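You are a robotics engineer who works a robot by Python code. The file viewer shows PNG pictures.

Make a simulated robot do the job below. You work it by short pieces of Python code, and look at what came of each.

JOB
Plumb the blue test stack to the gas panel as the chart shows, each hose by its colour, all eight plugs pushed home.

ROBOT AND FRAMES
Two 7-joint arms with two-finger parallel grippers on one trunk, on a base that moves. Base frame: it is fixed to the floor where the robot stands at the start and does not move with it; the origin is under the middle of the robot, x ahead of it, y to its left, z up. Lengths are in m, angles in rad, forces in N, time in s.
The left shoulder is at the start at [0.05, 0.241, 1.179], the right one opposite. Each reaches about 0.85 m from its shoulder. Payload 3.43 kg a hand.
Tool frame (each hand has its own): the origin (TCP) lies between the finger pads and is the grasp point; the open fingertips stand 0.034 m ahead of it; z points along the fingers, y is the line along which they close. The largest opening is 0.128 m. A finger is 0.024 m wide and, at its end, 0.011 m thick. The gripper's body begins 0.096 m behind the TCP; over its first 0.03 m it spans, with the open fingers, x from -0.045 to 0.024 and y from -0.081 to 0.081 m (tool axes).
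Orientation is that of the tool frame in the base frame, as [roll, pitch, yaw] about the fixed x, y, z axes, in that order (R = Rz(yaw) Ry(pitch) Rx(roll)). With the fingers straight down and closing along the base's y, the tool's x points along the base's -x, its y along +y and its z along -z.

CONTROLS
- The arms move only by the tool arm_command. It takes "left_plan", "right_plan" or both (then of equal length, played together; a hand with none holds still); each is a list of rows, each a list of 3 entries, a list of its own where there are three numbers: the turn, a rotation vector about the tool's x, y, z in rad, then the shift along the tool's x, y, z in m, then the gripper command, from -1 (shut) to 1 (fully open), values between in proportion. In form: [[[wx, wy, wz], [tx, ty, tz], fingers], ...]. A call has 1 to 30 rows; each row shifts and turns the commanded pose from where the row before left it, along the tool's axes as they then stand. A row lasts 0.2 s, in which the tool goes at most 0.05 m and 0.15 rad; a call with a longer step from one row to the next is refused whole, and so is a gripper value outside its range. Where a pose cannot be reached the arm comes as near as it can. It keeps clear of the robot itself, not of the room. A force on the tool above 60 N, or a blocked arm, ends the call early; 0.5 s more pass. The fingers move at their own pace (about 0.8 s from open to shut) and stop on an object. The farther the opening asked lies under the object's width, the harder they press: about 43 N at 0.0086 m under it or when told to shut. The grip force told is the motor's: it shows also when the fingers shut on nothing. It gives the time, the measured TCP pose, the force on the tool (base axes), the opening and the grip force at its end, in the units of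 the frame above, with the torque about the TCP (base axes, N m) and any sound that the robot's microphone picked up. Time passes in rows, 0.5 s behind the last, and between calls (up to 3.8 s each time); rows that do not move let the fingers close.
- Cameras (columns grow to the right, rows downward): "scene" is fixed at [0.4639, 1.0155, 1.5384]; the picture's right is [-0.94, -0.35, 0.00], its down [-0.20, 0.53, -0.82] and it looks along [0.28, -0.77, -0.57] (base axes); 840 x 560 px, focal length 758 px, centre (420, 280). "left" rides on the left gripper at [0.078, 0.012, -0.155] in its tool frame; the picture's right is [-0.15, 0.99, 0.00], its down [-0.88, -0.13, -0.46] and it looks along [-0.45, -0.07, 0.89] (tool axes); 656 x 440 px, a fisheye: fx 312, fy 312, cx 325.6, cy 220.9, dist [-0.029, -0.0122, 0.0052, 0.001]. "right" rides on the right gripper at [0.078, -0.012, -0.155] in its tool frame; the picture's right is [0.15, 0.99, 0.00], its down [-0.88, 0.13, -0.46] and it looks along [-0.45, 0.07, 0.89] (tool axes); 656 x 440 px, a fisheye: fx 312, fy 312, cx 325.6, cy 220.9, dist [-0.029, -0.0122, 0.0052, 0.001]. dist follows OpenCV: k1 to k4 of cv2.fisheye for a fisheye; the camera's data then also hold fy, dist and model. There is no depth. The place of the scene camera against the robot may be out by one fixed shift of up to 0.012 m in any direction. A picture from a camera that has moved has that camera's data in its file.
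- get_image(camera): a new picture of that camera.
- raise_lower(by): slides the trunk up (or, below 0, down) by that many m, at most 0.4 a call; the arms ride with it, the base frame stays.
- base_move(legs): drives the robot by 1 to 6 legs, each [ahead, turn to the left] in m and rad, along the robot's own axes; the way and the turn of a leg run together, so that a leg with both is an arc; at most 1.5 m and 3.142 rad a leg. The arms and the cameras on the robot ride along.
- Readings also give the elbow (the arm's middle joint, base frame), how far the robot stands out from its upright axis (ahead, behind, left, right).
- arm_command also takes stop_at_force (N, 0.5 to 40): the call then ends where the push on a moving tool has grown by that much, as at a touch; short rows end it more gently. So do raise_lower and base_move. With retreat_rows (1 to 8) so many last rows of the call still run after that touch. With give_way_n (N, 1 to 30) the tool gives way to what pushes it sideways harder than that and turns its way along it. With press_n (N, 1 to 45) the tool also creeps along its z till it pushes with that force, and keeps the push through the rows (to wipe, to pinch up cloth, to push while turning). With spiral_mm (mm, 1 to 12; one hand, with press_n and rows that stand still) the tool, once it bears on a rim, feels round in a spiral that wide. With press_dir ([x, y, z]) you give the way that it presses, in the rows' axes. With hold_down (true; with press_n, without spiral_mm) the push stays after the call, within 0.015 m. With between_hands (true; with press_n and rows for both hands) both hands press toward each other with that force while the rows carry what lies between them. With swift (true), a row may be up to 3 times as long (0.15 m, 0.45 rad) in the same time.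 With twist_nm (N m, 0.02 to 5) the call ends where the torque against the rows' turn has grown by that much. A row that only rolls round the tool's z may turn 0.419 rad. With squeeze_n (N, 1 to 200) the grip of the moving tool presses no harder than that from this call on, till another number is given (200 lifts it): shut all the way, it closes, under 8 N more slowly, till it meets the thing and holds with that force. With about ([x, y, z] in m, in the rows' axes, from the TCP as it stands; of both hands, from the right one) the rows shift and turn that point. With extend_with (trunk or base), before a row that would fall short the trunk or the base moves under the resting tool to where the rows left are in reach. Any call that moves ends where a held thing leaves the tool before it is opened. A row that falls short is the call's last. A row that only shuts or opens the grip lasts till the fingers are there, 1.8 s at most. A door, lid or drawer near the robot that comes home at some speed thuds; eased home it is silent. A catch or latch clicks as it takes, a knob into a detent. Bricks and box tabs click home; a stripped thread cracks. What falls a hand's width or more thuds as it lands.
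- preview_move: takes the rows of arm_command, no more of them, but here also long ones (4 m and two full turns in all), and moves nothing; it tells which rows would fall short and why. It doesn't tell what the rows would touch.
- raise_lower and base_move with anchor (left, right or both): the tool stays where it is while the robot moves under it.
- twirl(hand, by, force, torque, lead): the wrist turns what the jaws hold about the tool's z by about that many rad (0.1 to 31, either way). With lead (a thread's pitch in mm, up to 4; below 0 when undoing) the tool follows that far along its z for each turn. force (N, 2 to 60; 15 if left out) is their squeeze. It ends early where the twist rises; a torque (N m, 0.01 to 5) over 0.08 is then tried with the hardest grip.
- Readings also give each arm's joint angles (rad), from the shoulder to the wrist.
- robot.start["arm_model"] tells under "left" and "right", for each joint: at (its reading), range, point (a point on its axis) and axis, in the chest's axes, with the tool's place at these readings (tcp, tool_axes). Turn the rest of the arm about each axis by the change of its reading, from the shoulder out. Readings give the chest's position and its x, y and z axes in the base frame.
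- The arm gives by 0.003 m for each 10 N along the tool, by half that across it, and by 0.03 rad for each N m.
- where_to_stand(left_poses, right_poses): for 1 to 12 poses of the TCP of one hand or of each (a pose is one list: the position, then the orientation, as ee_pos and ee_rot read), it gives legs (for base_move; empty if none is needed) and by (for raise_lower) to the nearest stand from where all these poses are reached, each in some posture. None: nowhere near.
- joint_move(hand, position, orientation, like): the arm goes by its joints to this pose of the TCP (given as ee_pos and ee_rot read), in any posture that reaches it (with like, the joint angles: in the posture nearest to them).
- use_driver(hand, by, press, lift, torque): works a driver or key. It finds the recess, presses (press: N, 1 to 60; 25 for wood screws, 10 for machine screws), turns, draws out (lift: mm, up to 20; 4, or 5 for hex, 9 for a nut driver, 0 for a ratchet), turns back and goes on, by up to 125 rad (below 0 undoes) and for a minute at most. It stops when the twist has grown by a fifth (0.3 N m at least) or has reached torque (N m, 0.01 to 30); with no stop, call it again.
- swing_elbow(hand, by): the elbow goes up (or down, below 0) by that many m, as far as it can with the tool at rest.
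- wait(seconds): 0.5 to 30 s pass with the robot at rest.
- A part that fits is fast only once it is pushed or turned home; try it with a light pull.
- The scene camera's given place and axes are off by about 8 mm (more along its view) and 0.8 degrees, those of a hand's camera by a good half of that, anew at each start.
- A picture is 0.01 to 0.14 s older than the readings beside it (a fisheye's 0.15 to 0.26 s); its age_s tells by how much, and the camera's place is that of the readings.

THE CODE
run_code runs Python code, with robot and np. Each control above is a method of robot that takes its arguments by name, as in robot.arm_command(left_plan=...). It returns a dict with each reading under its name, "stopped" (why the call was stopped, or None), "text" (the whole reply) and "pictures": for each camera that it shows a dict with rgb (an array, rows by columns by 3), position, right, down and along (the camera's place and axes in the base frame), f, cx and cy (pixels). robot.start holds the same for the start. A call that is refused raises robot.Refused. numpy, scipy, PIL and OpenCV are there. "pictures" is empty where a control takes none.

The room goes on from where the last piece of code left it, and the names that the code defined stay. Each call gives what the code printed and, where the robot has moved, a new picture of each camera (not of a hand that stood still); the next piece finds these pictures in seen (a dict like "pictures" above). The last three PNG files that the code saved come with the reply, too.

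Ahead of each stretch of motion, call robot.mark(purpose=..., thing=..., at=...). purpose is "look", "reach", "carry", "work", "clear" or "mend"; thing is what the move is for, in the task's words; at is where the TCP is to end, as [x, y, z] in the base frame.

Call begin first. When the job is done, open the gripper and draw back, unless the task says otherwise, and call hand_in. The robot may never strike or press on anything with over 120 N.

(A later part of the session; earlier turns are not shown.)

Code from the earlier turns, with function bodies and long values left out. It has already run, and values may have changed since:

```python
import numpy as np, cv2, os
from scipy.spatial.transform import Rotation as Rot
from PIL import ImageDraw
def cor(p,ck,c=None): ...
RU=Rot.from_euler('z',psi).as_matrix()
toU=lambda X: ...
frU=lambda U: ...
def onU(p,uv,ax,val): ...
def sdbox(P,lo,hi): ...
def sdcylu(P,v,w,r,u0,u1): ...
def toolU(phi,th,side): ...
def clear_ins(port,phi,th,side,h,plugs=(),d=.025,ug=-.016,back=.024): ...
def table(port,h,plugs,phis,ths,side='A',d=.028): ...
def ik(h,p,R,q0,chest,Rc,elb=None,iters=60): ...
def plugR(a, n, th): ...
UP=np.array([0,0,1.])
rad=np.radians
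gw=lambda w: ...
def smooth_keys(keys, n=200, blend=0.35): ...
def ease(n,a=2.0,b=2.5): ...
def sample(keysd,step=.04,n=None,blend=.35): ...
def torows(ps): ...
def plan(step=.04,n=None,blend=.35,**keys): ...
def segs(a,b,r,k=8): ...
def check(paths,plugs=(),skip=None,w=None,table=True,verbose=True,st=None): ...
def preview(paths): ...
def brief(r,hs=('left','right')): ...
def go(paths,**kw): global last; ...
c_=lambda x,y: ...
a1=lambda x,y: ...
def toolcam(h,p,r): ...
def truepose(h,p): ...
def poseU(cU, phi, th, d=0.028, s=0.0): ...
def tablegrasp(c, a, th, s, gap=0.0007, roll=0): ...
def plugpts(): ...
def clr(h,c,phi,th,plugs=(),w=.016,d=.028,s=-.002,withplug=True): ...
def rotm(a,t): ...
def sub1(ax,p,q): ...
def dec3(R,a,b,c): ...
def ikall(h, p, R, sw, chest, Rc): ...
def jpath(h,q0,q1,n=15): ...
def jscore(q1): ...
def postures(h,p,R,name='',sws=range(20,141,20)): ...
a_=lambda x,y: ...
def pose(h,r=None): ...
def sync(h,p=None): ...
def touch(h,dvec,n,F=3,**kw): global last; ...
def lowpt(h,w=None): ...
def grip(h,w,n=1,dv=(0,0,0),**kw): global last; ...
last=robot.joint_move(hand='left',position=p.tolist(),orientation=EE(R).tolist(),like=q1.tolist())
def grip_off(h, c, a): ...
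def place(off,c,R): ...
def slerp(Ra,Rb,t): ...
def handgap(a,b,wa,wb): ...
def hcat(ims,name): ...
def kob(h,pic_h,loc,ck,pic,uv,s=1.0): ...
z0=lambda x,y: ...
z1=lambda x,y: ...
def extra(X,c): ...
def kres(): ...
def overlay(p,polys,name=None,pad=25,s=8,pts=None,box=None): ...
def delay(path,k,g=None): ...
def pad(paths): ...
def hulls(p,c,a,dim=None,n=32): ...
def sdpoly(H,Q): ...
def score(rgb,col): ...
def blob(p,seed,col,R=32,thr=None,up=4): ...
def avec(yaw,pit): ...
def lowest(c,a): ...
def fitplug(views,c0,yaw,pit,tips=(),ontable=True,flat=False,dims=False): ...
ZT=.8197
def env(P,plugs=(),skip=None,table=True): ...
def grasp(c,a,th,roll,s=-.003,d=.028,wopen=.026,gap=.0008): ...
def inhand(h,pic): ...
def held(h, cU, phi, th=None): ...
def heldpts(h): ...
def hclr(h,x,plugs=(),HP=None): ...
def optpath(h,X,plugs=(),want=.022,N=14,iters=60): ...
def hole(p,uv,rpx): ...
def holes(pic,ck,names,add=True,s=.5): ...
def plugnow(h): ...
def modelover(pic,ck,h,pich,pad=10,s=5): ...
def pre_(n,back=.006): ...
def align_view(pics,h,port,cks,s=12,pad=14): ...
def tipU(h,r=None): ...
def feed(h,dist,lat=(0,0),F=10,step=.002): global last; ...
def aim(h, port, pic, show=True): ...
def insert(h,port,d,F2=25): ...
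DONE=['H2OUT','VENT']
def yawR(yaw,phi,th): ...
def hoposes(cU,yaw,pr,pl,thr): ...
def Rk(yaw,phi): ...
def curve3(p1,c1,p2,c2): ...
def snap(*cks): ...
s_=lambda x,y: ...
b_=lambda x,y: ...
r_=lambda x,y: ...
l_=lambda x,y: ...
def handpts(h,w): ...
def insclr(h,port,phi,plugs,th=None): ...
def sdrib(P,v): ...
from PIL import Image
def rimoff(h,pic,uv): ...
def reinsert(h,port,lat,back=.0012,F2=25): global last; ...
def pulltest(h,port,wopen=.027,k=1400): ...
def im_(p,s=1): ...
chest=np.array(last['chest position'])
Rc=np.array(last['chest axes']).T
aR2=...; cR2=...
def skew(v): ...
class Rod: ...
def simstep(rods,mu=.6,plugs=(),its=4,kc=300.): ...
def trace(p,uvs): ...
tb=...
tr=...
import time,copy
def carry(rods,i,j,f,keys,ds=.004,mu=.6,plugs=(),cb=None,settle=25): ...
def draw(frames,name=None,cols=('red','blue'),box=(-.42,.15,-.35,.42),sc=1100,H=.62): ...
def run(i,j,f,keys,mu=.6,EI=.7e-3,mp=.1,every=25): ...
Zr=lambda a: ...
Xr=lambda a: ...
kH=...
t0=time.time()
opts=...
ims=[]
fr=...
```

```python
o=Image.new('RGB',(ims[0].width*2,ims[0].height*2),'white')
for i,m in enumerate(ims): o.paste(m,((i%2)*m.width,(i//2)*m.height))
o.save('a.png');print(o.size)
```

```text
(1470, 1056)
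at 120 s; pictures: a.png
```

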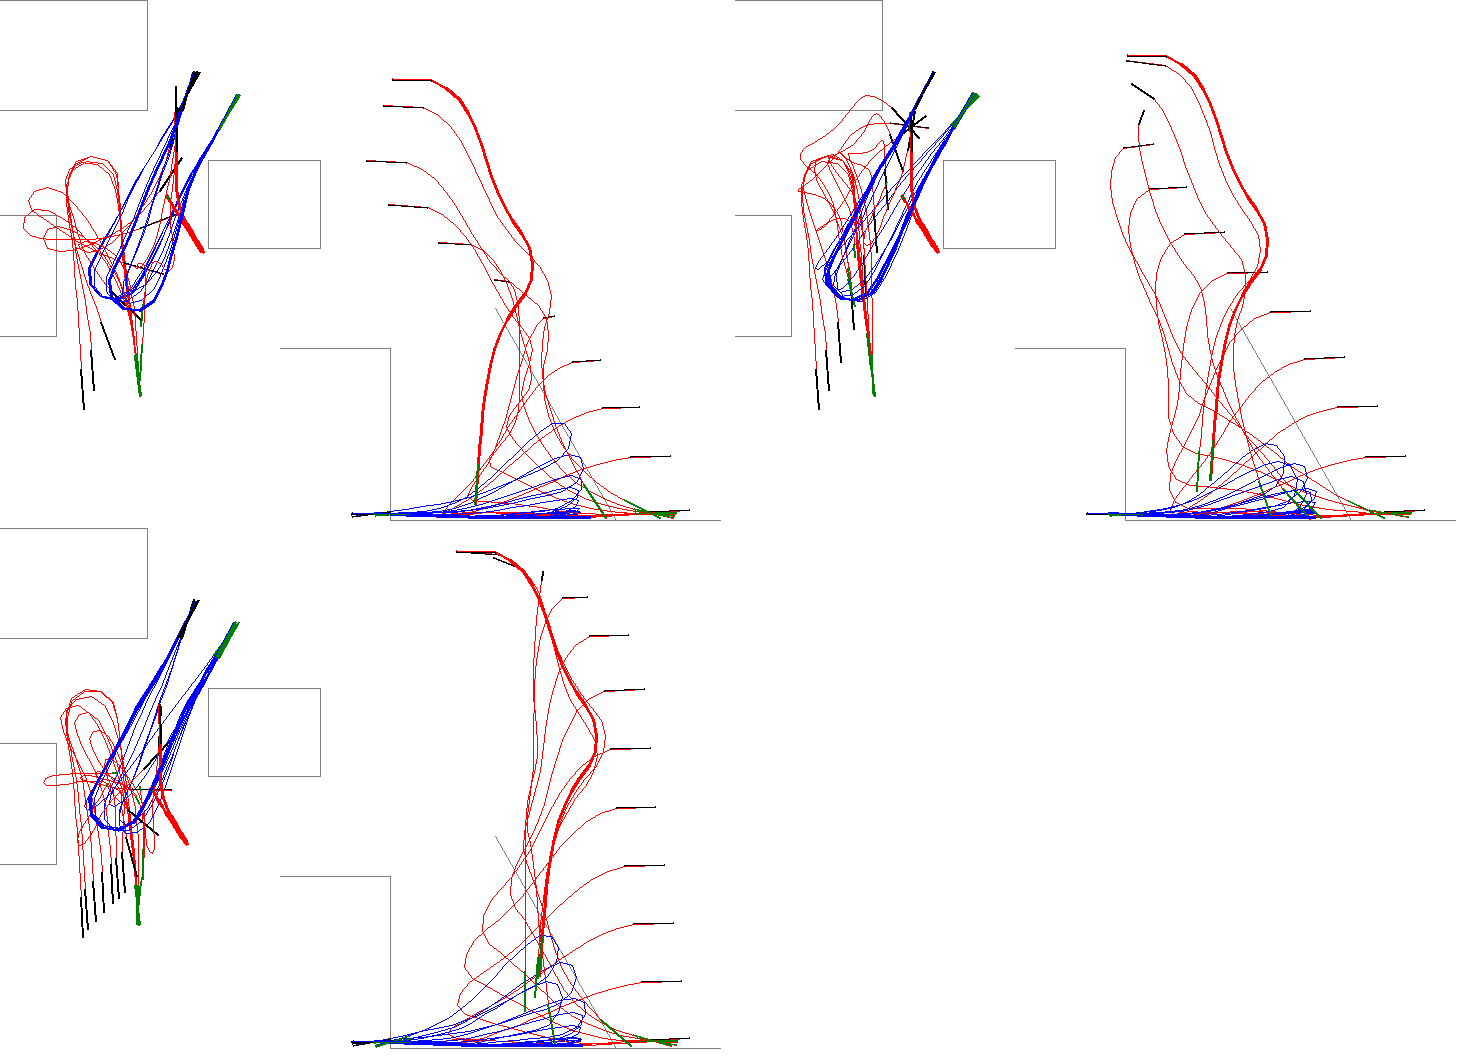

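```python
P=snap('left','right')
TH=11
gR2=grasp(cR2,aR2,TH,0,wopen=.03);print(toU(gR2[0]),gR2[1].T@(cR2-gR2[0]))
def lpose(cU,yaw,phi,th):
    R=RU@rotm([0,0,1],rad(yaw))@toolU(rad(phi),rad(th),'A');return frU(cU)-R[:,2]*.028,R
def airR(head,th=TH,a=(0,0,-1.)):
    n=-(RU@[np.cos(rad(head)),np.sin(rad(head)),0]);return plugR(np.array(a),n,rad(th))
g4=gw(.04)
kL=[(*lpose([-.055,.19,.31],-12,26,7),g4),(*lpose([-.15,.07,.34],-70,12,9),g4),(*lpose([-.27,-.03,.24],-140,3,11),g4),(gR2[0]-gR2[1][:,2]*.10,gR2[1],g4),(gR2[0]-gR2[1][:,2]*.045,gR2[1],g4)]
pr,Rr=pose('right');g24=gw(.024);Rw=airR(90)
kR=[(pr-Rr[:,2]*.022,Rr,g24),(*held('right',[-.041,.03,.092],-52),g24),(*held('right',[-.046,-.04,.128],-52),g24),(*held('right',[-.06,-.14,.165],-55),gw(.04)),(frU([-.11,-.27,.18]),slerp(Rr,Rw,.55),gw(.06)),(frU([-.15,-.33,.15]),Rw,gw(.06))]
paths=plan(step=.045,left=kL,right=kR)
check({'left':paths['left']},DONE);check({'right':paths['right']},DONE,skip='DRAIN');preview(paths)
print(min(handgap(a,b,.04,.04) for a,b in zip(paths['left'],paths['right'])))
```

```text
[-0.3211 -0.053   0.0367] [-0.0029  0.      0.0287]
l 0 [-0.055  0.248  0.246] body 0.034 card fing 0.041 card arm 0.093 card e 0.000 [ 1.29  1.13 -0.94  1.71  1.91 -1.56  0.65]
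l 1 [-0.055  0.24   0.262] body 0.049 card fing 0.045 card arm 0.100 card e 0.000 [ 1.34  1.09 -0.93  1.69  1.91 -1.62  0.66]
l 2 [-0.056  0.222  0.297] body 0.087 card fing 0.050 card arm 0.113 card e 0.000 [ 1.45  0.99 -0.93  1.65  1.9  -1.73  0.68]
l 3 [-0.058  0.202  0.329] body 0.114 pchart fing 0.056 card arm 0.119 card e 0.000 [ 1.54  0.89 -0.94  1.59  1.91 -1.83  0.66]
l 4 [-0.068  0.185  0.339] body 0.120 pchart fing 0.055 card arm 0.116 card e 0.000 [ 1.57  0.83 -0.94  1.59  1.92 -1.87  0.61]
l 5 [-0.08   0.169  0.343] body 0.124 pchart fing 0.051 card arm 0.114 card e 0.000 [ 1.59  0.79 -0.94  1.61  1.94 -1.9   0.55]
l 6 [-0.091  0.153  0.348] body 0.130 pchart fing 0.049 card arm 0.109 card e 0.000 [ 1.61  0.74 -0.94  1.62  1.95 -1.93  0.49]
l 7 [-0.103  0.137  0.352] body 0.136 pchart fing 0.049 card arm 0.105 card e 0.000 [ 1.62  0.69 -0.94  1.63  1.96 -1.95  0.43]
l 8 [-0.115  0.12   0.356] body 0.144 pchart fing 0.050 card arm 0.103 card e 0.000 [ 1.64  0.63 -0.94  1.64  1.97 -1.98  0.38]
l 9 [-0.126  0.104  0.359] body 0.153 pchart fing 0.051 card arm 0.105 card e 0.000 [ 1.67  0.59 -0.96  1.65  1.99 -1.99  0.31]
l 10 [-0.138  0.089  0.359] body 0.162 pchart fing 0.051 card arm 0.107 card e 0.000 [ 1.69  0.54 -0.98  1.67  2.01 -1.99  0.24]
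l 11 [-0.151  0.076  0.356] body 0.168 card fing 0.050 card arm 0.106 card e 0.000 [ 1.69  0.5  -0.99  1.69  2.02 -1.99  0.17]
l 12 [-0.163  0.062  0.35 ] body 0.163 card fing 0.049 card arm 0.102 card e 0.000 [ 1.68  0.46 -0.99  1.72  2.02 -1.99  0.1 ]
l 13 [-0.176  0.05   0.342] body 0.155 card fing 0.048 card arm 0.095 card e 0.000 [ 1.67  0.43 -0.99  1.76  2.01 -1.98  0.03]
l 14 [-0.188  0.039  0.332] body 0.144 card fing 0.051 card arm 0.087 card e 0.000 [ 1.64  0.4  -0.99  1.8   2.01 -1.97 -0.04]
l 15 [-0.201  0.028  0.321] body 0.133 card fing 0.056 card arm 0.080 card e 0.000 [ 1.62  0.36 -0.99  1.84  1.99 -1.96 -0.12]
l 16 [-0.214  0.017  0.31 ] body 0.123 card fing 0.062 card arm 0.072 card e 0.000 [ 1.6   0.32 -0.99  1.87  1.98 -1.95 -0.2 ]
l 17 [-0.227  0.005  0.299] body 0.115 card fing 0.068 card arm 0.065 card e 0.000 [ 1.57  0.28 -1.    1.9   1.96 -1.94 -0.28]
l 18 [-0.24  -0.006  0.288] body 0.108 card fing 0.075 card arm 0.058 card e 0.000 [ 1.55  0.23 -1.02  1.93  1.94 -1.94 -0.35]
l 19 [-0.252 -0.017  0.276] body 0.106 card fing 0.082 card arm 0.050 card e 0.000 [ 1.53  0.19 -1.04  1.95  1.91 -1.93 -0.44]
l 20 [-0.263 -0.026  0.259] body 0.107 card fing 0.087 card arm 0.040 card e 0.000 [ 1.5   0.15 -1.06  1.98  1.87 -1.92 -0.53]
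l 21 [-0.273 -0.033  0.237] body 0.105 card fing 0.090 card arm 0.028 card e 0.000 [ 1.45  0.13 -1.1   2.    1.82 -1.9  -0.64]
l 22 [-0.281 -0.038  0.209] body 0.083 card fing 0.090 card arm 0.015 card e 0.000 [ 1.4   0.11 -1.16  2.03  1.76 -1.88 -0.76]
l 23 [-0.289 -0.043  0.181] body 0.067 card fing 0.088 card arm 0.006 card e 0.000 [ 1.34  0.1  -1.22  2.04  1.69 -1.86 -0.88]
l 24 [-0.297 -0.048  0.153] body 0.059 card fing 0.079 card arm 0.001 card e 0.000 [ 1.29  0.08 -1.28  2.05  1.62 -1.83 -1.01]
l 25 [-0.305 -0.052  0.119] body 0.051 card fing 0.068 card arm -0.003 card e 0.000 [ 1.24  0.08 -1.36  2.05  1.53 -1.79 -1.1 ]
l 26 [-0.31  -0.052  0.091] body 0.043 card fing 0.056 table arm -0.005 card e 0.000 [ 1.19  0.09 -1.42  2.06  1.46 -1.75 -1.11]
l 27 [-0.312 -0.052  0.081] body 0.040 card fing 0.045 table arm -0.006 card e 0.000 [ 1.18  0.09 -1.45  2.05  1.43 -1.74 -1.12]
left min body 0.034 fing 0.041 arm -0.006 ikerr 0.0000 end q [ 1.18  0.09 -1.45  2.05  1.43 -1.74 -1.12] elbow [0.6559 0.4684 1.063 ]
r 0 [-0.022  0.06   0.073] body 0.011 ports fing 0.003 plugs arm 0.040 unit e 0.000 [ 1.28  0.48 -1.66  1.64  1.41 -0.43  1.23]
r 1 [-0.025  0.05   0.08 ] body 0.013 ports fing 0.003 plugs arm 0.043 unit e 0.000 [ 1.29  0.52 -1.66  1.68  1.41 -0.44  1.23]
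r 2 [-0.038  0.028  0.095] body 0.019 ports fing 0.014 plugs arm 0.057 unit e 0.000 [ 1.32  0.6  -1.65  1.78  1.41 -0.46  1.25]
r 3 [-0.051  0.004  0.111] body 0.026 card fing 0.014 plugs arm 0.078 unit e 0.000 [ 1.34  0.7  -1.65  1.87  1.44 -0.48  1.25]
r 4 [-0.054 -0.025  0.126] body 0.034 card fing 0.029 plugs arm 0.094 unit e 0.000 [ 1.37  0.79 -1.63  1.92  1.55 -0.5   1.14]
r 5 [-0.056 -0.054  0.14 ] body 0.048 unit fing 0.036 ports arm 0.115 unit e 0.000 [ 1.38  0.89 -1.6   1.95  1.67 -0.54  1.03]
r 6 [-0.059 -0.083  0.153] body 0.055 unit fing 0.039 ports arm 0.140 unit e 0.000 [ 1.37  0.98 -1.56  1.98  1.79 -0.57  0.9 ]
r 7 [-0.064 -0.114  0.163] body 0.075 unit fing 0.044 ports arm 0.167 unit e 0.000 [ 1.35  1.08 -1.52  1.99  1.92 -0.62  0.76]
r 8 [-0.068 -0.143  0.173] body 0.101 unit fing 0.059 unit arm 0.189 rack e 0.000 [ 1.33  1.16 -1.47  1.99  2.04 -0.67  0.64]
r 9 [-0.072 -0.164  0.179] body 0.120 unit fing 0.063 unit arm 0.188 rack e 0.000 [ 1.31  1.22 -1.44  1.98  2.14 -0.72  0.58]
r 10 [-0.076 -0.178  0.18 ] body 0.132 rack fing 0.065 unit arm 0.186 rack e 0.000 [ 1.31  1.24 -1.43  1.95  2.22 -0.77  0.58]
r 11 [-0.08 -0.19  0.18] body 0.127 rack fing 0.069 unit arm 0.183 rack e 0.000 [ 1.3   1.26 -1.42  1.92  2.28 -0.83  0.59]
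r 12 [-0.085 -0.201  0.18 ] body 0.119 rack fing 0.073 unit arm 0.181 rack e 0.000 [ 1.3   1.28 -1.42  1.89  2.35 -0.88  0.62]
r 13 [-0.089 -0.213  0.18 ] body 0.111 rack fing 0.078 unit arm 0.178 rack e 0.000 [ 1.29  1.29 -1.42  1.86  2.4  -0.93  0.64]
r 14 [-0.093 -0.224  0.18 ] body 0.105 rack fing 0.085 unit arm 0.175 rack e 0.000 [ 1.29  1.31 -1.43  1.82  2.45 -0.98  0.67]
r 15 [-0.097 -0.235  0.18 ] body 0.099 rack fing 0.093 unit arm 0.171 rack e 0.000 [ 1.28  1.32 -1.43  1.79  2.5  -1.04  0.71]
r 16 [-0.102 -0.247  0.18 ] body 0.095 rack fing 0.095 rack arm 0.167 rack e 0.000 [ 1.27  1.33 -1.44  1.75  2.55 -1.09  0.74]
r 17 [-0.106 -0.257  0.179] body 0.093 rack fing 0.095 rack arm 0.162 rack e 0.000 [ 1.27  1.34 -1.44  1.71  2.59 -1.14  0.78]
r 18 [-0.111 -0.267  0.177] body 0.093 rack fing 0.094 rack arm 0.157 rack e 0.000 [ 1.26  1.35 -1.45  1.68  2.64 -1.18  0.82]
r 19 [-0.115 -0.276  0.175] body 0.095 rack fing 0.093 rack arm 0.151 rack e 0.000 [ 1.24  1.36 -1.47  1.65  2.68 -1.22  0.86]
r 20 [-0.12  -0.285  0.172] body 0.089 rack fing 0.091 rack arm 0.145 rack e 0.000 [ 1.23  1.36 -1.48  1.62  2.72 -1.26  0.89]
r 21 [-0.125 -0.293  0.169] body 0.082 rack fing 0.090 rack arm 0.139 rack e 0.000 [ 1.21  1.37 -1.49  1.59  2.76 -1.29  0.93]
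r 22 [-0.13  -0.3    0.165] body 0.077 rack fing 0.090 rack arm 0.133 rack e 0.000 [ 1.19  1.38 -1.51  1.56  2.8  -1.32  0.97]
r 23 [-0.135 -0.308  0.161] body 0.073 rack fing 0.090 rack arm 0.128 rack e 0.000 [ 1.16  1.38 -1.51  1.53  2.84 -1.35  1.01]
r 24 [-0.14  -0.316  0.157] body 0.067 rack fing 0.090 rack arm 0.123 rack e 0.004 [ 1.01  1.38 -1.37  1.51  2.84 -1.39  1.07]
r 25 [-0.146 -0.323  0.153] body 0.060 rack fing 0.084 rack arm 0.111 rack e 0.005 [ 0.83  1.38 -1.19  1.48  2.84 -1.43  1.15]
r 26 [-0.149 -0.328  0.151] body 0.054 rack fing 0.077 rack arm 0.103 rack e 0.003 [ 0.69  1.37 -1.05  1.46  2.84 -1.45  1.2 ]
r 27 [-0.15 -0.33  0.15] body 0.052 rack fing 0.075 rack arm 0.100 rack e 0.001 [ 0.63  1.37 -0.99  1.46  2.84 -1.46  1.22]
right min body 0.011 fing 0.003 arm 0.040 ikerr 0.0050 end q [ 0.63  1.37 -0.99  1.46  2.84 -1.46  1.22] elbow [ 0.462  -0.3336  1.123 ]
27 rows: every row is in reach
0.1706258538469804
at 120 s; pictures: scene
```

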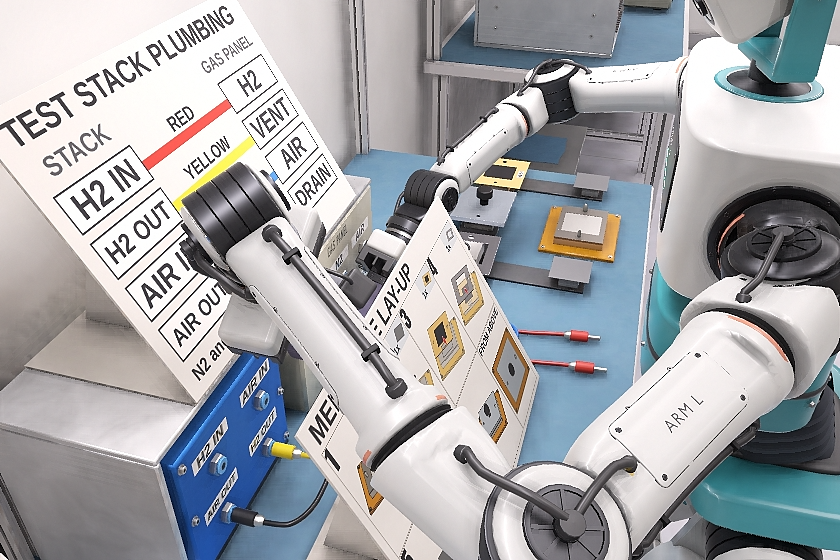

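```python
for head in(60,75,90,105):
    R=airR(head);postures('right',frU([-.15,-.15,.11])-R[:,2]*.028,R,'air %d'%head,sws=(40,60,80,100))
pl,Rl=pose('left')
postures('left',pl,Rl,'now',sws=(80,100,120,140))
for sw in(110,125):
    q=[o for o in ikall('left',pl,Rl,rad(sw),chest,Rc) if o[1]>0 and o[0][1]<1.57 and o[0][4]>0][0][0]
    st=dict(last);st['left_joint angles']=q;check({'left':paths['left']+[(*gR2,g4)]},DONE,verbose=False,st=st)
```

```text
-- air 60
40 el [ 0.31 -0.18  0.92] clr 0.055 [-0.34  0.48  0.18  2.08  1.74 -1.04  1.92] | [-0.34  0.48  0.18  2.08 -1.4   1.04 -1.22]
60 el [ 0.32 -0.26  0.97] clr 0.065 [-0.37  0.78  0.02  2.08  1.98 -0.75  1.81] | [-0.37  0.78  0.02  2.08 -1.16  0.75 -1.33]
80 el [ 0.36 -0.31  1.04] clr 0.065 [-0.33  1.07 -0.2   2.08  2.4  -0.5   1.51] | [-0.33  1.07 -0.2   2.08 -0.74  0.5  -1.64]
100 el [ 0.41 -0.34  1.11] clr 0.065 [ 0.05  1.34 -0.75  2.08  0.05  0.39 -2.32]
-- air 75
40 el [ 0.37 -0.2   0.92] clr 0.043 [-0.11  0.56  0.1   1.87  1.89 -1.3   1.84] | [-0.11  0.56  0.1   1.87 -1.26  1.3  -1.3 ]
60 el [ 0.38 -0.27  0.97] clr 0.063 [-0.11  0.84 -0.11  1.87  2.14 -1.04  1.71] | [-0.11  0.84 -0.11  1.87 -1.    1.04 -1.43]
80 el [ 0.41 -0.31  1.04] clr 0.065 [ 0.03  1.1  -0.43  1.87  2.49 -0.83  1.47] | [ 0.03  1.1  -0.43  1.87 -0.66  0.83 -1.67]
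100 el [ 0.45 -0.33  1.11] clr 0.065 [ 0.58  1.3  -1.17  1.87 -0.18  0.71 -2.04]
-- air 90
40 el [ 0.44 -0.21  0.93] clr 0.033 [ 0.15  0.6  -0.05  1.64  1.98 -1.54  1.76] | [ 0.15  0.6  -0.05  1.64 -1.16  1.54 -1.38]
60 el [ 0.45 -0.27  0.98] clr 0.038 [ 0.21  0.84 -0.34  1.64  2.23 -1.31  1.63] | [ 0.21  0.84 -0.34  1.64 -0.91  1.31 -1.52]
80 el [ 0.47 -0.3   1.04] clr 0.038 [ 0.44  1.06 -0.77  1.64  2.54 -1.14  1.43] | [ 0.44  1.06 -0.77  1.64 -0.6   1.14 -1.72]
100 el [ 0.5  -0.32  1.11] clr 0.038 [ 0.96  1.17 -1.48  1.64 -0.24  1.03 -1.98]
-- air 105
40 el [ 0.5  -0.2   0.94] clr 0.028 [ 0.41  0.58 -0.24  1.39  2.02 -1.77  1.66] | [ 0.41  0.58 -0.24  1.39 -1.12  1.77 -1.48]
60 el [ 0.51 -0.25  0.99] clr 0.033 [ 0.52  0.78 -0.58  1.39  2.28 -1.58  1.54] | [ 0.52  0.78 -0.58  1.39 -0.86  1.58 -1.6 ]
80 el [ 0.53 -0.28  1.05] clr 0.033 [ 0.76  0.93 -1.04  1.39  2.56 -1.43  1.37] | [ 0.76  0.93 -1.04  1.39 -0.59  1.43 -1.77]
100 el [ 0.56 -0.29  1.11] clr 0.033 [ 1.14  0.99 -1.62  1.39  2.86 -1.33  1.16] | [ 1.14  0.99 -1.62  1.39 -0.28  1.33 -1.98]
-- now
80 el [0.49 0.73 1.19] clr 0.106 [ 1.62  1.12 -1.35  1.58  2.04 -1.47  0.54] | [ 1.62  1.12 -1.35  1.58 -1.11  1.47 -2.6 ]
100 el [0.48 0.73 1.26] clr 0.124 [ 2.16  1.09 -2.09  1.58  2.31 -1.26  0.39] | [ 2.16  1.09 -2.09  1.58 -0.83  1.26 -2.75]
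120 el [0.47 0.7  1.33] clr 0.129 
140 el [0.48 0.65 1.39] clr 0.129 
left min body 0.029 fing 0.001 arm 0.078 ikerr 0.0000 end q [ 1.82 -0.07 -2.06  2.04  1.79 -0.92 -1.13] elbow [0.6718 0.4211 1.2462]
Traceback (most recent call last):
  File "code124", line 7, in <module>
    q=[o for o in ikall('left',pl,Rl,rad(sw),chest,Rc) if o[1]>0 and o[0][1]<1.57 and o[0][4]>0][0][0]
      ~~~~~~~~~~~~~~~~~~~~~~~~~~~~~~~~~~~~~~~~~~~~~~~~~~~~~~~~~~~~~~~~~~~~~~~~~~~~~~~~~~~~~~~~~~^^^
IndexError: list index out of range
at 120 s; pictures: none, as the robot has not moved
```

```python
Rw=airR(80)
kR=[(pr-Rr[:,2]*.022,Rr,g24),(*held('right',[-.041,.03,.092],-52),g24),(*held('right',[-.046,-.04,.128],-52),g24),(*held('right',[-.065,-.14,.165],-55),gw(.04)),(frU([-.125,-.245,.175]),slerp(Rr,Rw,.55),gw(.06)),(frU([-.195,-.29,.14]),Rw,gw(.06))]
paths=plan(step=.05,left=kL,right=kR)
q=[o for o in ikall('left',pl,Rl,rad(105),chest,Rc) if o[1]>0 and o[0][1]<1.57 and o[0][4]>0][0];print(q[2])
st=dict(last);st['left_joint angles']=q[0]
check({'left':paths['left']},DONE,st=st);check({'right':paths['right']},DONE,skip='DRAIN',verbose=False)
def lean_spin(R0,R1,fl,fs,spin):
    # lean the tool's z from R0's to R1's by fraction fl, and spin about it by fraction fs (the way that 'spin' names)
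    z0,z1=R0[:,2],R1[:,2];ax=np.cross(z0,z1);an=np.arctan2(np.linalg.norm(ax),z0@z1);ax/=np.linalg.norm(ax)
    w=Rot.from_matrix((rotm(ax,an)@R0).T@R1).as_rotvec()[2]
    if w*spin<0: w+=2*np.pi*np.sign(spin)
    return rotm(ax,an*fl)@R0@rotm([0,0,1],w*fs)
Rh=lpose([0,0,0],0,55,TH)[1];R0_=gR2[1]
LK=[([-.322,-.056,.06],0,0),([-.29,-.075,.13],.05,0),([-.2,-.11,.26],.35,0),([-.09,-.14,.37],.7,.05),([-.04,-.16,.48],.95,.35),([-.07,-.16,.57],1,.75),([-.10,-.16,.615],1,1)]
def lkeys(R0_,off,g=-1): 
    Rs=[lean_spin(R0_,Rh,a,b,-1) for c,a,b in LK];return [(frU(c)-R@off,R,g) for (c,_,_),R in zip(LK,Rs)]
offL=np.array([-.003,0,.0285]);lift=sample({'left':[(*gR2,-1)]+lkeys(R0_,offL)},step=.045)
st2=dict(last);st2['left_joint angles']=np.array([1.82,-0.07,-2.06,2.04,1.79,-0.92,-1.13]);check(lift,DONE,st=st2,w=.015)
kS=[(c,RU.T@lean_spin(R0_,Rh,a,b,-1)@R0_.T@RU) for c,a,b in LK]
rods,fr=run(0,0,.6,kS,mu=.8);draw(fr,'a.png',box=(-.42,.15,-.35,.15),H=.68)
```

```text
t fing 0.057 card arm 0.176 pchart e 0.000 [ 2.39  0.89 -2.15  1.59  2.43 -1.39  0.35]
l 4 [-0.071  0.181  0.34 ] body 0.121 pchart fing 0.054 card arm 0.184 pchart e 0.000 [ 2.39  0.85 -2.11  1.6   2.44 -1.42  0.28]
l 5 [-0.084  0.163  0.345] body 0.126 pchart fing 0.050 card arm 0.192 pchart e 0.000 [ 2.38  0.81 -2.08  1.61  2.45 -1.45  0.2 ]
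l 6 [-0.097  0.145  0.349] body 0.133 pchart fing 0.049 card arm 0.200 pchart e 0.000 [ 2.38  0.76 -2.04  1.63  2.46 -1.47  0.12]
l 7 [-0.109  0.128  0.354] body 0.141 pchart fing 0.049 card arm 0.210 pchart e 0.000 [ 2.38  0.72 -2.    1.64  2.46 -1.49  0.05]
l 8 [-0.122  0.11   0.358] body 0.150 pchart fing 0.051 card arm 0.220 pchart e 0.000 [ 2.37  0.67 -1.96  1.65  2.47 -1.51 -0.03]
l 9 [-0.135  0.094  0.359] body 0.159 pchart fing 0.051 card arm 0.230 pchart e 0.000 [ 2.37  0.63 -1.92  1.67  2.47 -1.52 -0.1 ]
l 10 [-0.148  0.078  0.357] body 0.169 pchart fing 0.050 card arm 0.238 pchart e 0.000 [ 2.36  0.59 -1.89  1.69  2.47 -1.52 -0.18]
l 11 [-0.162  0.064  0.351] body 0.164 card fing 0.049 card arm 0.246 pchart e 0.000 [ 2.34  0.56 -1.85  1.72  2.46 -1.52 -0.26]
l 12 [-0.175  0.051  0.342] body 0.155 card fing 0.048 card arm 0.248 card e 0.000 [ 2.32  0.53 -1.82  1.76  2.45 -1.5  -0.34]
l 13 [-0.189  0.038  0.331] body 0.143 card fing 0.051 card arm 0.240 card e 0.000 [ 2.29  0.51 -1.79  1.8   2.43 -1.47 -0.42]
l 14 [-0.203  0.026  0.319] body 0.132 card fing 0.057 card arm 0.231 card e 0.000 [ 2.27  0.48 -1.76  1.84  2.42 -1.45 -0.5 ]
l 15 [-0.217  0.014  0.307] body 0.121 card fing 0.063 card arm 0.222 card e 0.000 [ 2.24  0.44 -1.73  1.88  2.39 -1.43 -0.58]
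l 16 [-0.231  0.002  0.296] body 0.112 card fing 0.070 card arm 0.214 card e 0.000 [ 2.21  0.4  -1.71  1.91  2.37 -1.4  -0.66]
l 17 [-0.245 -0.01   0.284] body 0.107 card fing 0.078 card arm 0.207 card e 0.000 [ 2.19  0.36 -1.68  1.94  2.34 -1.38 -0.73]
l 18 [-0.258 -0.021  0.269] body 0.106 card fing 0.085 card arm 0.197 card e 0.000 [ 2.15  0.31 -1.67  1.96  2.31 -1.35 -0.81]
l 19 [-0.269 -0.03   0.247] body 0.108 card fing 0.089 card arm 0.182 card e 0.000 [ 2.11  0.26 -1.67  1.99  2.25 -1.32 -0.89]
l 20 [-0.278 -0.036  0.219] body 0.090 card fing 0.090 card arm 0.162 card e 0.000 [ 2.06  0.22 -1.69  2.02  2.19 -1.28 -0.97]
l 21 [-0.287 -0.042  0.188] body 0.070 card fing 0.088 card arm 0.142 card e 0.000 [ 1.99  0.17 -1.72  2.04  2.11 -1.24 -1.06]
l 22 [-0.295 -0.047  0.157] body 0.060 card fing 0.081 card arm 0.125 card e 0.000 [ 1.94  0.12 -1.76  2.05  2.03 -1.21 -1.15]
l 23 [-0.304 -0.052  0.122] body 0.052 card fing 0.069 card arm 0.108 card e 0.000 [ 1.87  0.07 -1.82  2.05  1.94 -1.16 -1.21]
l 24 [-0.31  -0.052  0.092] body 0.043 card fing 0.056 table arm 0.094 card e 0.000 [ 1.83  0.03 -1.89  2.06  1.87 -1.1  -1.17]
l 25 [-0.312 -0.052  0.081] body 0.040 card fing 0.045 table arm 0.089 card e 0.000 [ 1.82  0.02 -1.91  2.05  1.84 -1.08 -1.16]
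left min body 0.034 fing 0.041 arm 0.089 ikerr 0.0000 end q [ 1.82  0.02 -1.91  2.05  1.84 -1.08 -1.16] elbow [0.6722 0.4477 1.2489]
right min body 0.011 fing 0.003 arm 0.040 ikerr 0.0749 end q [ 1.53  1.61 -2.12  1.83  2.84 -1.11  1.02] elbow [ 0.4114 -0.3463  1.1698]
l 0 [-0.321 -0.053  0.037] body 0.029 card fing 0.001 table arm 0.078 card e 0.000 [ 1.82 -0.07 -2.06  2.04  1.79 -0.92 -1.13]
l 1 [-0.318 -0.054  0.054] body 0.034 card fing 0.018 table arm 0.086 card e 0.000 [ 1.85 -0.05 -2.02  2.05  1.83 -0.95 -1.15]
l 2 [-0.311 -0.057  0.093] body 0.046 card fing 0.057 table arm 0.100 card e 0.000 [ 1.91 -0.   -1.93  2.05  1.93 -1.02 -1.2 ]
l 3 [-0.294 -0.067  0.132] body 0.054 card fing 0.069 card arm 0.111 card e 0.000 [ 1.95  0.04 -1.85  2.01  2.01 -1.09 -1.26]
l 4 [-0.273 -0.076  0.17 ] body 0.063 card fing 0.075 card arm 0.126 card e 0.000 [ 1.99  0.09 -1.78  1.96  2.07 -1.15 -1.32]
l 5 [-0.249 -0.083  0.206] body 0.080 card fing 0.077 card arm 0.143 card e 0.000 [ 2.02  0.15 -1.72  1.93  2.09 -1.17 -1.37]
l 6 [-0.225 -0.091  0.242] body 0.094 card fing 0.081 card arm 0.165 card e 0.000 [ 2.04  0.2  -1.67  1.88  2.11 -1.19 -1.43]
l 7 [-0.2   -0.098  0.277] body 0.096 card fing 0.082 card arm 0.187 card e 0.000 [ 2.06  0.24 -1.62  1.81  2.13 -1.19 -1.48]
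l 8 [-0.171 -0.105  0.31 ] body 0.105 card fing 0.081 card arm 0.197 card e 0.000 [ 2.06  0.27 -1.59  1.74  2.13 -1.19 -1.52]
l 9 [-0.141 -0.111  0.341] body 0.119 card fing 0.093 card arm 0.197 card e 0.000 [ 2.06  0.3  -1.56  1.66  2.14 -1.17 -1.54]
l 10 [-0.111 -0.117  0.371] body 0.138 card fing 0.119 card arm 0.196 card e 0.000 [ 2.06  0.31 -1.53  1.58  2.14 -1.14 -1.55]
l 11 [-0.091 -0.122  0.394] body 0.154 card fing 0.142 card arm 0.197 card e 0.000 [ 2.06  0.31 -1.52  1.51  2.16 -1.12 -1.53]
l 12 [-0.081 -0.124  0.411] body 0.163 pchart fing 0.158 card arm 0.199 card e 0.000 [ 2.07  0.31 -1.51  1.46  2.18 -1.11 -1.45]
l 13 [-0.074 -0.126  0.426] body 0.162 pchart fing 0.166 pchart arm 0.202 card e 0.000 [ 2.08  0.31 -1.51  1.43  2.21 -1.09 -1.35]
l 14 [-0.068 -0.128  0.44 ] body 0.163 pchart fing 0.169 pchart arm 0.206 card e 0.000 [ 2.09  0.3  -1.51  1.4   2.24 -1.08 -1.25]
l 15 [-0.062 -0.13   0.454] body 0.165 pchart fing 0.169 pchart arm 0.210 card e 0.000 [ 2.11  0.3  -1.52  1.37  2.26 -1.06 -1.14]
l 16 [-0.056 -0.132  0.469] body 0.169 pchart fing 0.170 pchart arm 0.215 card e 0.000 [ 2.13  0.3  -1.53  1.34  2.29 -1.04 -1.03]
l 17 [-0.052 -0.134  0.482] body 0.174 pchart fing 0.172 pchart arm 0.221 card e 0.000 [ 2.15  0.29 -1.54  1.32  2.31 -1.02 -0.91]
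l 18 [-0.05  -0.135  0.494] body 0.174 pchart fing 0.175 pchart arm 0.227 card e 0.000 [ 2.18  0.29 -1.55  1.3   2.33 -1.01 -0.79]
l 19 [-0.05  -0.136  0.505] body 0.176 pchart fing 0.179 pchart arm 0.232 card e 0.000 [ 2.2   0.28 -1.57  1.28  2.36 -1.   -0.67]
l 20 [-0.052 -0.136  0.516] body 0.180 pchart fing 0.185 pchart arm 0.238 card e 0.000 [ 2.23  0.28 -1.58  1.27  2.39 -1.   -0.54]
l 21 [-0.055 -0.136  0.526] body 0.185 pchart fing 0.192 pchart arm 0.244 card e 0.000 [ 2.26  0.28 -1.59  1.26  2.42 -1.   -0.42]
l 22 [-0.059 -0.136  0.535] body 0.192 pchart fing 0.200 pchart arm 0.250 card e 0.000 [ 2.28  0.27 -1.61  1.24  2.46 -1.01 -0.29]
l 23 [-0.063 -0.136  0.545] body 0.200 pchart fing 0.208 pchart arm 0.256 card e 0.000 [ 2.31  0.27 -1.63  1.23  2.49 -1.01 -0.17]
l 24 [-0.066 -0.136  0.554] body 0.210 pchart fing 0.216 pchart arm 0.261 card e 0.000 [ 2.34  0.27 -1.64  1.22  2.52 -1.01 -0.04]
l 25 [-0.07  -0.136  0.564] body 0.220 pchart fing 0.225 pchart arm 0.266 card e 0.000 [ 2.37  0.26 -1.66  1.21  2.55 -1.01  0.08]
l 26 [-0.074 -0.136  0.573] body 0.226 pchart fing 0.233 pchart arm 0.271 card e 0.000 [ 2.4   0.25 -1.68  1.19  2.59 -1.02  0.21]
l 27 [-0.078 -0.136  0.582] body 0.234 pchart fing 0.239 pchart arm 0.276 card e 0.000 [ 2.43  0.25 -1.7   1.18  2.62 -1.02  0.33]
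l 28 [-0.083 -0.136  0.591] body 0.243 pchart fing 0.247 pchart arm 0.280 card e 0.000 [ 2.46  0.24 -1.72  1.16  2.66 -1.03  0.46]
l 29 [-0.088 -0.137  0.599] body 0.253 pchart fing 0.254 pchart arm 0.284 card e 0.000 [ 2.49  0.23 -1.74  1.15  2.69 -1.04  0.59]
l 30 [-0.093 -0.137  0.608] body 0.265 pchart fing 0.263 pchart arm 0.288 card e 0.000 [ 2.52  0.22 -1.76  1.13  2.72 -1.05  0.71]
l 31 [-0.098 -0.137  0.616] body 0.278 pchart fing 0.271 pchart arm 0.291 card e 0.000 [ 2.54  0.21 -1.78  1.11  2.76 -1.06  0.84]
l 32 [-0.104 -0.137  0.624] body 0.292 pchart fing 0.280 pchart arm 0.295 card e 0.000 [ 2.57  0.2  -1.8   1.09  2.79 -1.08  0.96]
l 33 [-0.107 -0.137  0.629] body 0.301 pchart fing 0.286 pchart arm 0.297 card e 0.000 [ 2.59  0.2  -1.81  1.08  2.82 -1.09  1.04]
l 34 [-0.108 -0.138  0.631] body 0.305 pchart fing 0.289 pchart arm 0.298 card e 0.000 [ 2.59  0.19 -1.82  1.08  2.83 -1.09  1.07]
left min body 0.029 fing 0.001 arm 0.078 ikerr 0.0000 end q [ 2.59  0.19 -1.82  1.08  2.83 -1.09  1.07] elbow [0.5317 0.4935 1.4407]
other hose lifted to 0.131 free plug [array([-0.177, -0.15 ,  0.114]), array([ 0.068,  0.043, -0.997])] other plugs [ 0.031 -0.183  0.008] [ 0.008 -0.233  0.008]
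at 120 s; pictures: a.png
```

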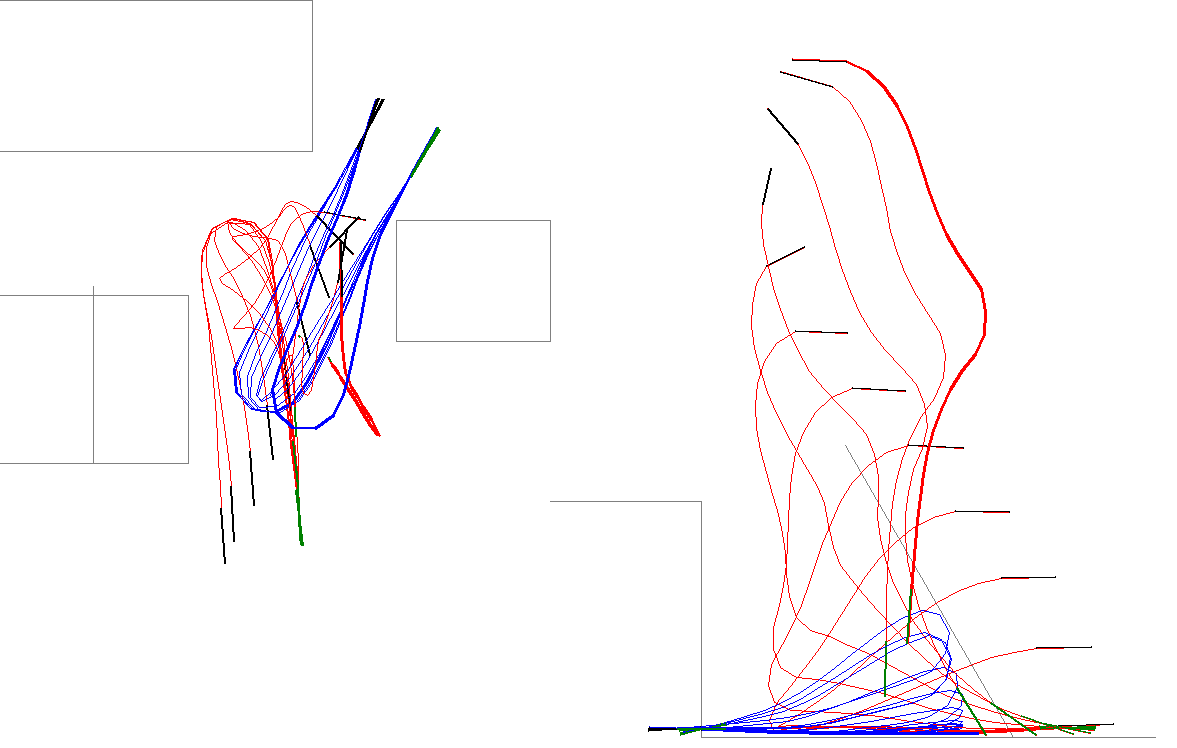

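```python
robot.mark(purpose='reach',thing='red hose plug',at=kL[-1][0].tolist())
last=robot.swing_elbow(hand='left',by=.12);brief(last)
P=snap('left','right');chest=np.array(last['chest position']);Rc=np.array(last['chest axes']).T
Rw=airR(90)
kR=[(pr-Rr[:,2]*.022,Rr,g24),(*held('right',[-.041,.03,.092],-52),g24),(*held('right',[-.046,-.04,.128],-52),g24),(*held('right',[-.062,-.13,.162],-55),gw(.04)),(frU([-.115,-.235,.17]),slerp(Rr,Rw,.55),gw(.06)),(frU([-.17,-.28,.135]),Rw,gw(.06))]
paths=plan(step=.05,left=kL,right=kR)
check({'left':paths['left']},DONE,verbose=False);check({'right':paths['right']},DONE,skip='DRAIN',verbose=False);preview(paths)
```

```text
stopped: None t 122.1
left [0.7878 0.4902 1.0663] U [-0.0549  0.247   0.2473] F [0.6, 0.4, 0.7] M [0.01, 0.01, 0.01] w 0.0271 g 0.1 q [2.244, 1.129, -2.169, 1.707, 2.302, -1.21, 0.438] el [0.4774, 0.7239, 1.2631]
right [0.8319 0.3063 0.8899] U [-0.0221  0.0608  0.0709] F [0.2, 0.1, 0.8] M [0.01, 0.0, -0.05] w 0.0242 g 0.1 q [1.283, 0.48, -1.669, 1.637, 1.4, -0.428, 1.239] el [0.6714, -0.1494, 1.0977]
  > stops so far: 1
left min body 0.034 fing 0.041 arm 0.085 ikerr 0.0000 end q [ 1.77  0.04 -1.88  2.06  1.8  -1.12 -1.15] elbow [0.6748 0.4523 1.2359]
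right min body 0.011 fing 0.003 arm 0.040 ikerr 0.0070 end q [ 0.52  1.39 -0.97  1.65  2.84 -1.28  1.19] elbow [ 0.4526 -0.3361  1.1237]
25 rows: every row is in reach
at 122 s; pictures: scene
```

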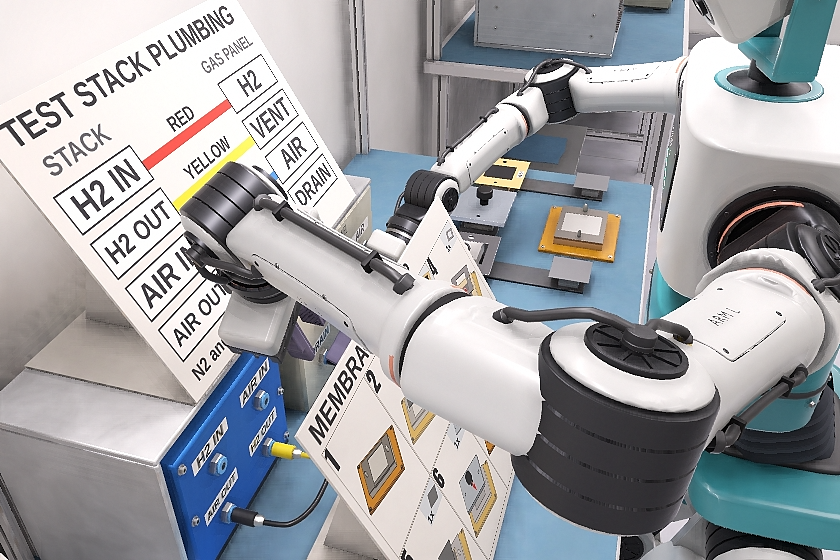

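```python
kL=[(*lpose([-.055,.19,.31],-14,26,7),g4),(*lpose([-.15,.07,.34],-75,12,9),g4),(*lpose([-.255,-.025,.27],-145,3,11),g4),(gR2[0]-gR2[1][:,2]*.15,gR2[1],g4)]
paths=plan(step=.048,left=kL,right=kR)
check({'left':paths['left']},DONE,verbose=False);preview(paths)
print(max(np.linalg.norm(r[0]) for h in paths for r in torows(paths[h])),max(np.linalg.norm(r[1]) for h in paths for r in torows(paths[h])))
r=go(paths)
P27=snap('left','right','scene')
```

```text
left min body 0.034 fing 0.041 arm 0.124 ikerr 0.0000 end q [ 1.91  0.13 -1.66  2.01  2.05 -1.33 -1.25] elbow [0.661  0.4782 1.2816]
24 rows: every row is in reach
0.14143087691915787 0.04242926307574726
stopped: None t 127.4
left [0.5677 0.1782 1.0048] U [-0.2937 -0.051   0.1858] F [0.2, -0.4, 0.2] M [-0.01, 0.02, 0.02] w 0.0392 g 0.1 q [1.892, 0.126, -1.628, 2.004, 2.039, -1.358, -1.237] el [0.6615, 0.477, 1.2748]
right [ 0.7004 -0.0427  0.9558] U [-0.1747 -0.2796  0.1368] F [0.2, -0.3, -0.8] M [0.0, -0.03, 0.01] w 0.0594 g 0.0 q [0.606, 1.422, -1.072, 1.676, 2.88, -1.267, 1.166] el [0.4464, -0.3353, 1.1313]
  > left joints allow a turn about the tool's z of: [1.92, -4.887]
  > right joints allow a turn about the tool's z of: [1.745, -4.887]
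  > stops so far: 1
left err [-0.0017 -0.0004  0.002 ] [-0.001 -0.003 -0.003]
right err [-0.0047  0.0001  0.0018] [-0.003 -0.001 -0.   ]
at 127 s; pictures: scene, right, left
```

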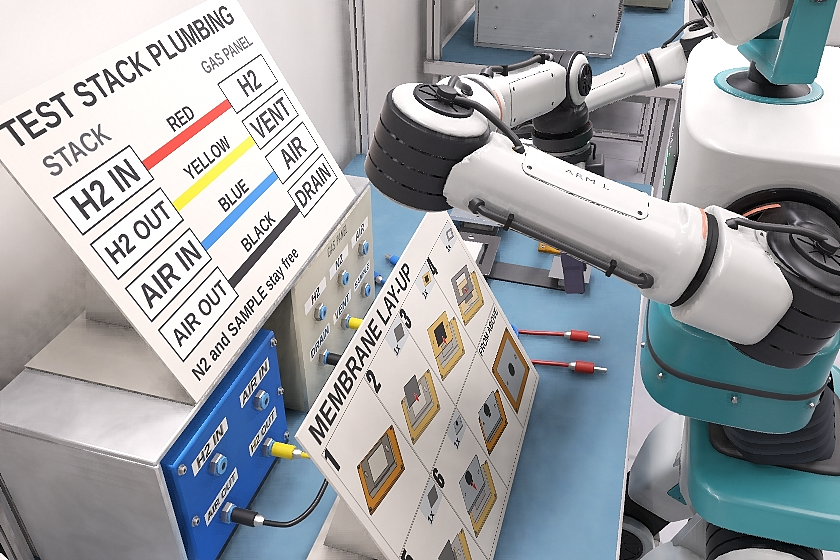

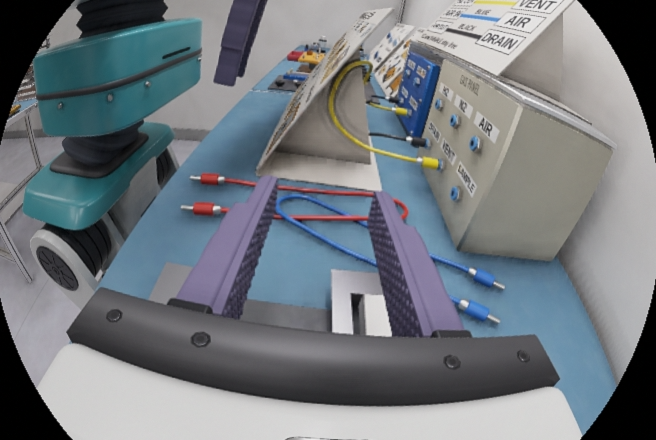

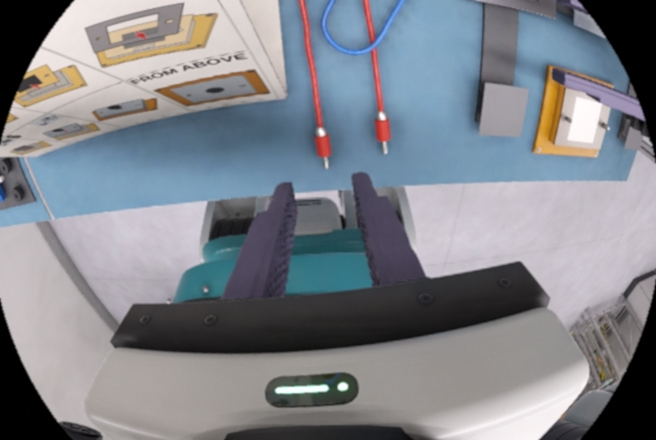

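```python
L27,R27,S27=cor(P27['left'],'left'),cor(P27['right'],'right'),cor(P27['scene'],'scene')
ims=[overlay(p,hulls(p,cR2,aR2)[:2],pad=12,s=10) for p in(L27,R27,S27)];hcat(ims,'a.png')
```

```text
box 302 118 10
box 177 160 10
box 562 348 10
at 127 s; pictures: a.png
```

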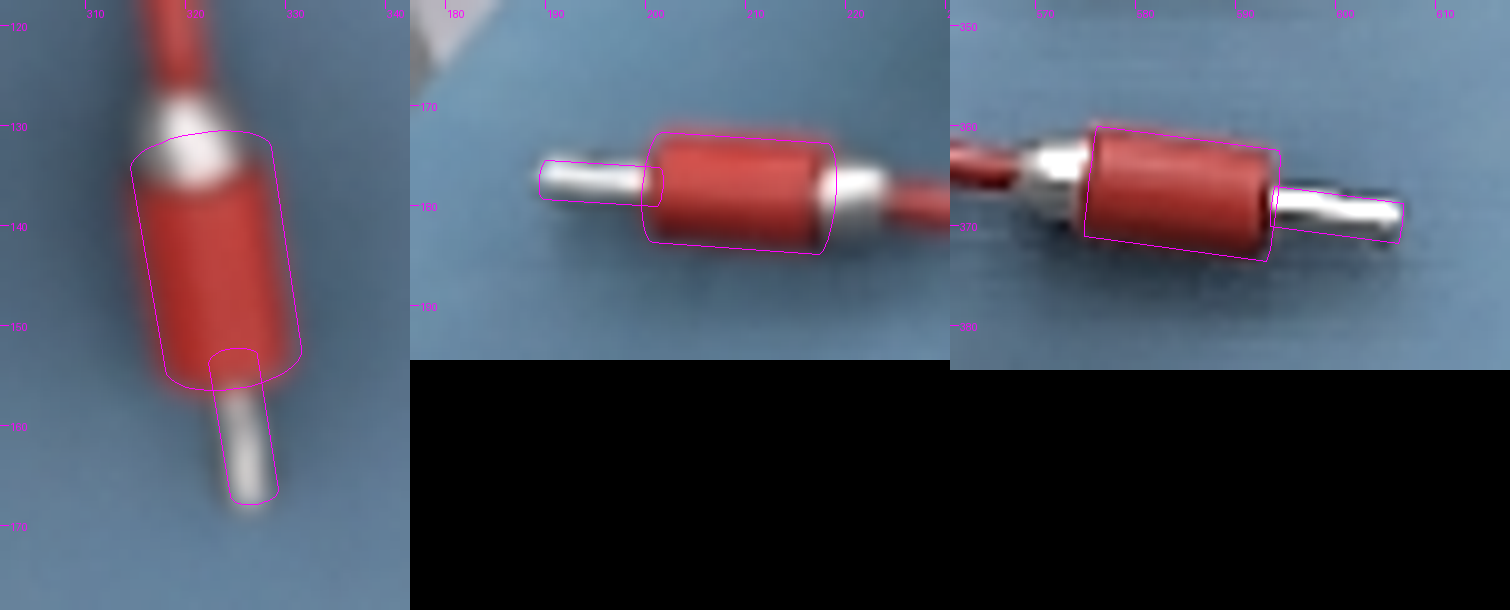

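```python
for t in(9,11,13): print(t,insclr('left','H2IN',0,DONE,th=t),insclr('left','H2IN',30,DONE,th=t),insclr('left','H2IN',55,DONE,th=t))
gR2=grasp(cR2+[-.0003,.0003,0],aR2,TH,0,wopen=.03)
paths=plan(step=.035,left=[(gR2[0]+UP*.006,gR2[1],gw(.032))])
check(paths,DONE,verbose=False);preview(paths)
robot.mark(purpose='reach',thing='red hose plug',at=gR2[0].tolist())
r=go(paths);P28=snap('left');print(lowpt('left')-ZT)
p,R=pose('left');print('plug in tool',R.T@(cR2-p),R.T@aR2)
L28=cor(P28['left'],'left');overlay(L28,hulls(L28,cR2,aR2)[:2],'a.png',pad=30,s=7)
```

```text
9 ['0.027 card', '0.025 pchart'] ['0.020 card', '0.017 unit'] ['0.031 unit', '0.017 unit']
11 ['0.023 card', '0.026 card'] ['0.014 card', '0.019 unit'] ['0.026 card', '0.019 unit']
13 ['0.018 card', '0.026 card'] ['0.009 card', '0.021 unit'] ['0.021 card', '0.021 unit']
left min body 0.031 fing 0.007 arm 0.063 ikerr 0.0000 end q [ 1.68  0.01 -1.94  2.04  1.69 -1.1  -1.1 ] elbow [0.6782 0.4445 1.2047]
7 rows: every row is in reach
stopped: None t 129.2
left [0.542  0.1756 0.86  ] U [-0.3195 -0.052   0.041 ] F [0.0, -0.2, 0.6] M [0.0, 0.0, -0.03] w 0.0322 g 0.1 q [1.663, 0.01, -1.943, 2.033, 1.676, -1.101, -1.11] el [0.6811, 0.4468, 1.2024]
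  > left joints allow a turn about the tool's z of: [1.745, -4.363]
  > stops so far: 1
left err [ 0.0019  0.0008 -0.0017] [-0.    -0.    -0.003]
0.0045259937838634245
plug in tool [-0.0027  0.0014  0.033 ] [-0.9812  0.0046  0.1927]
box 281 144 7
at 129 s; pictures: scene, left, a.png
```

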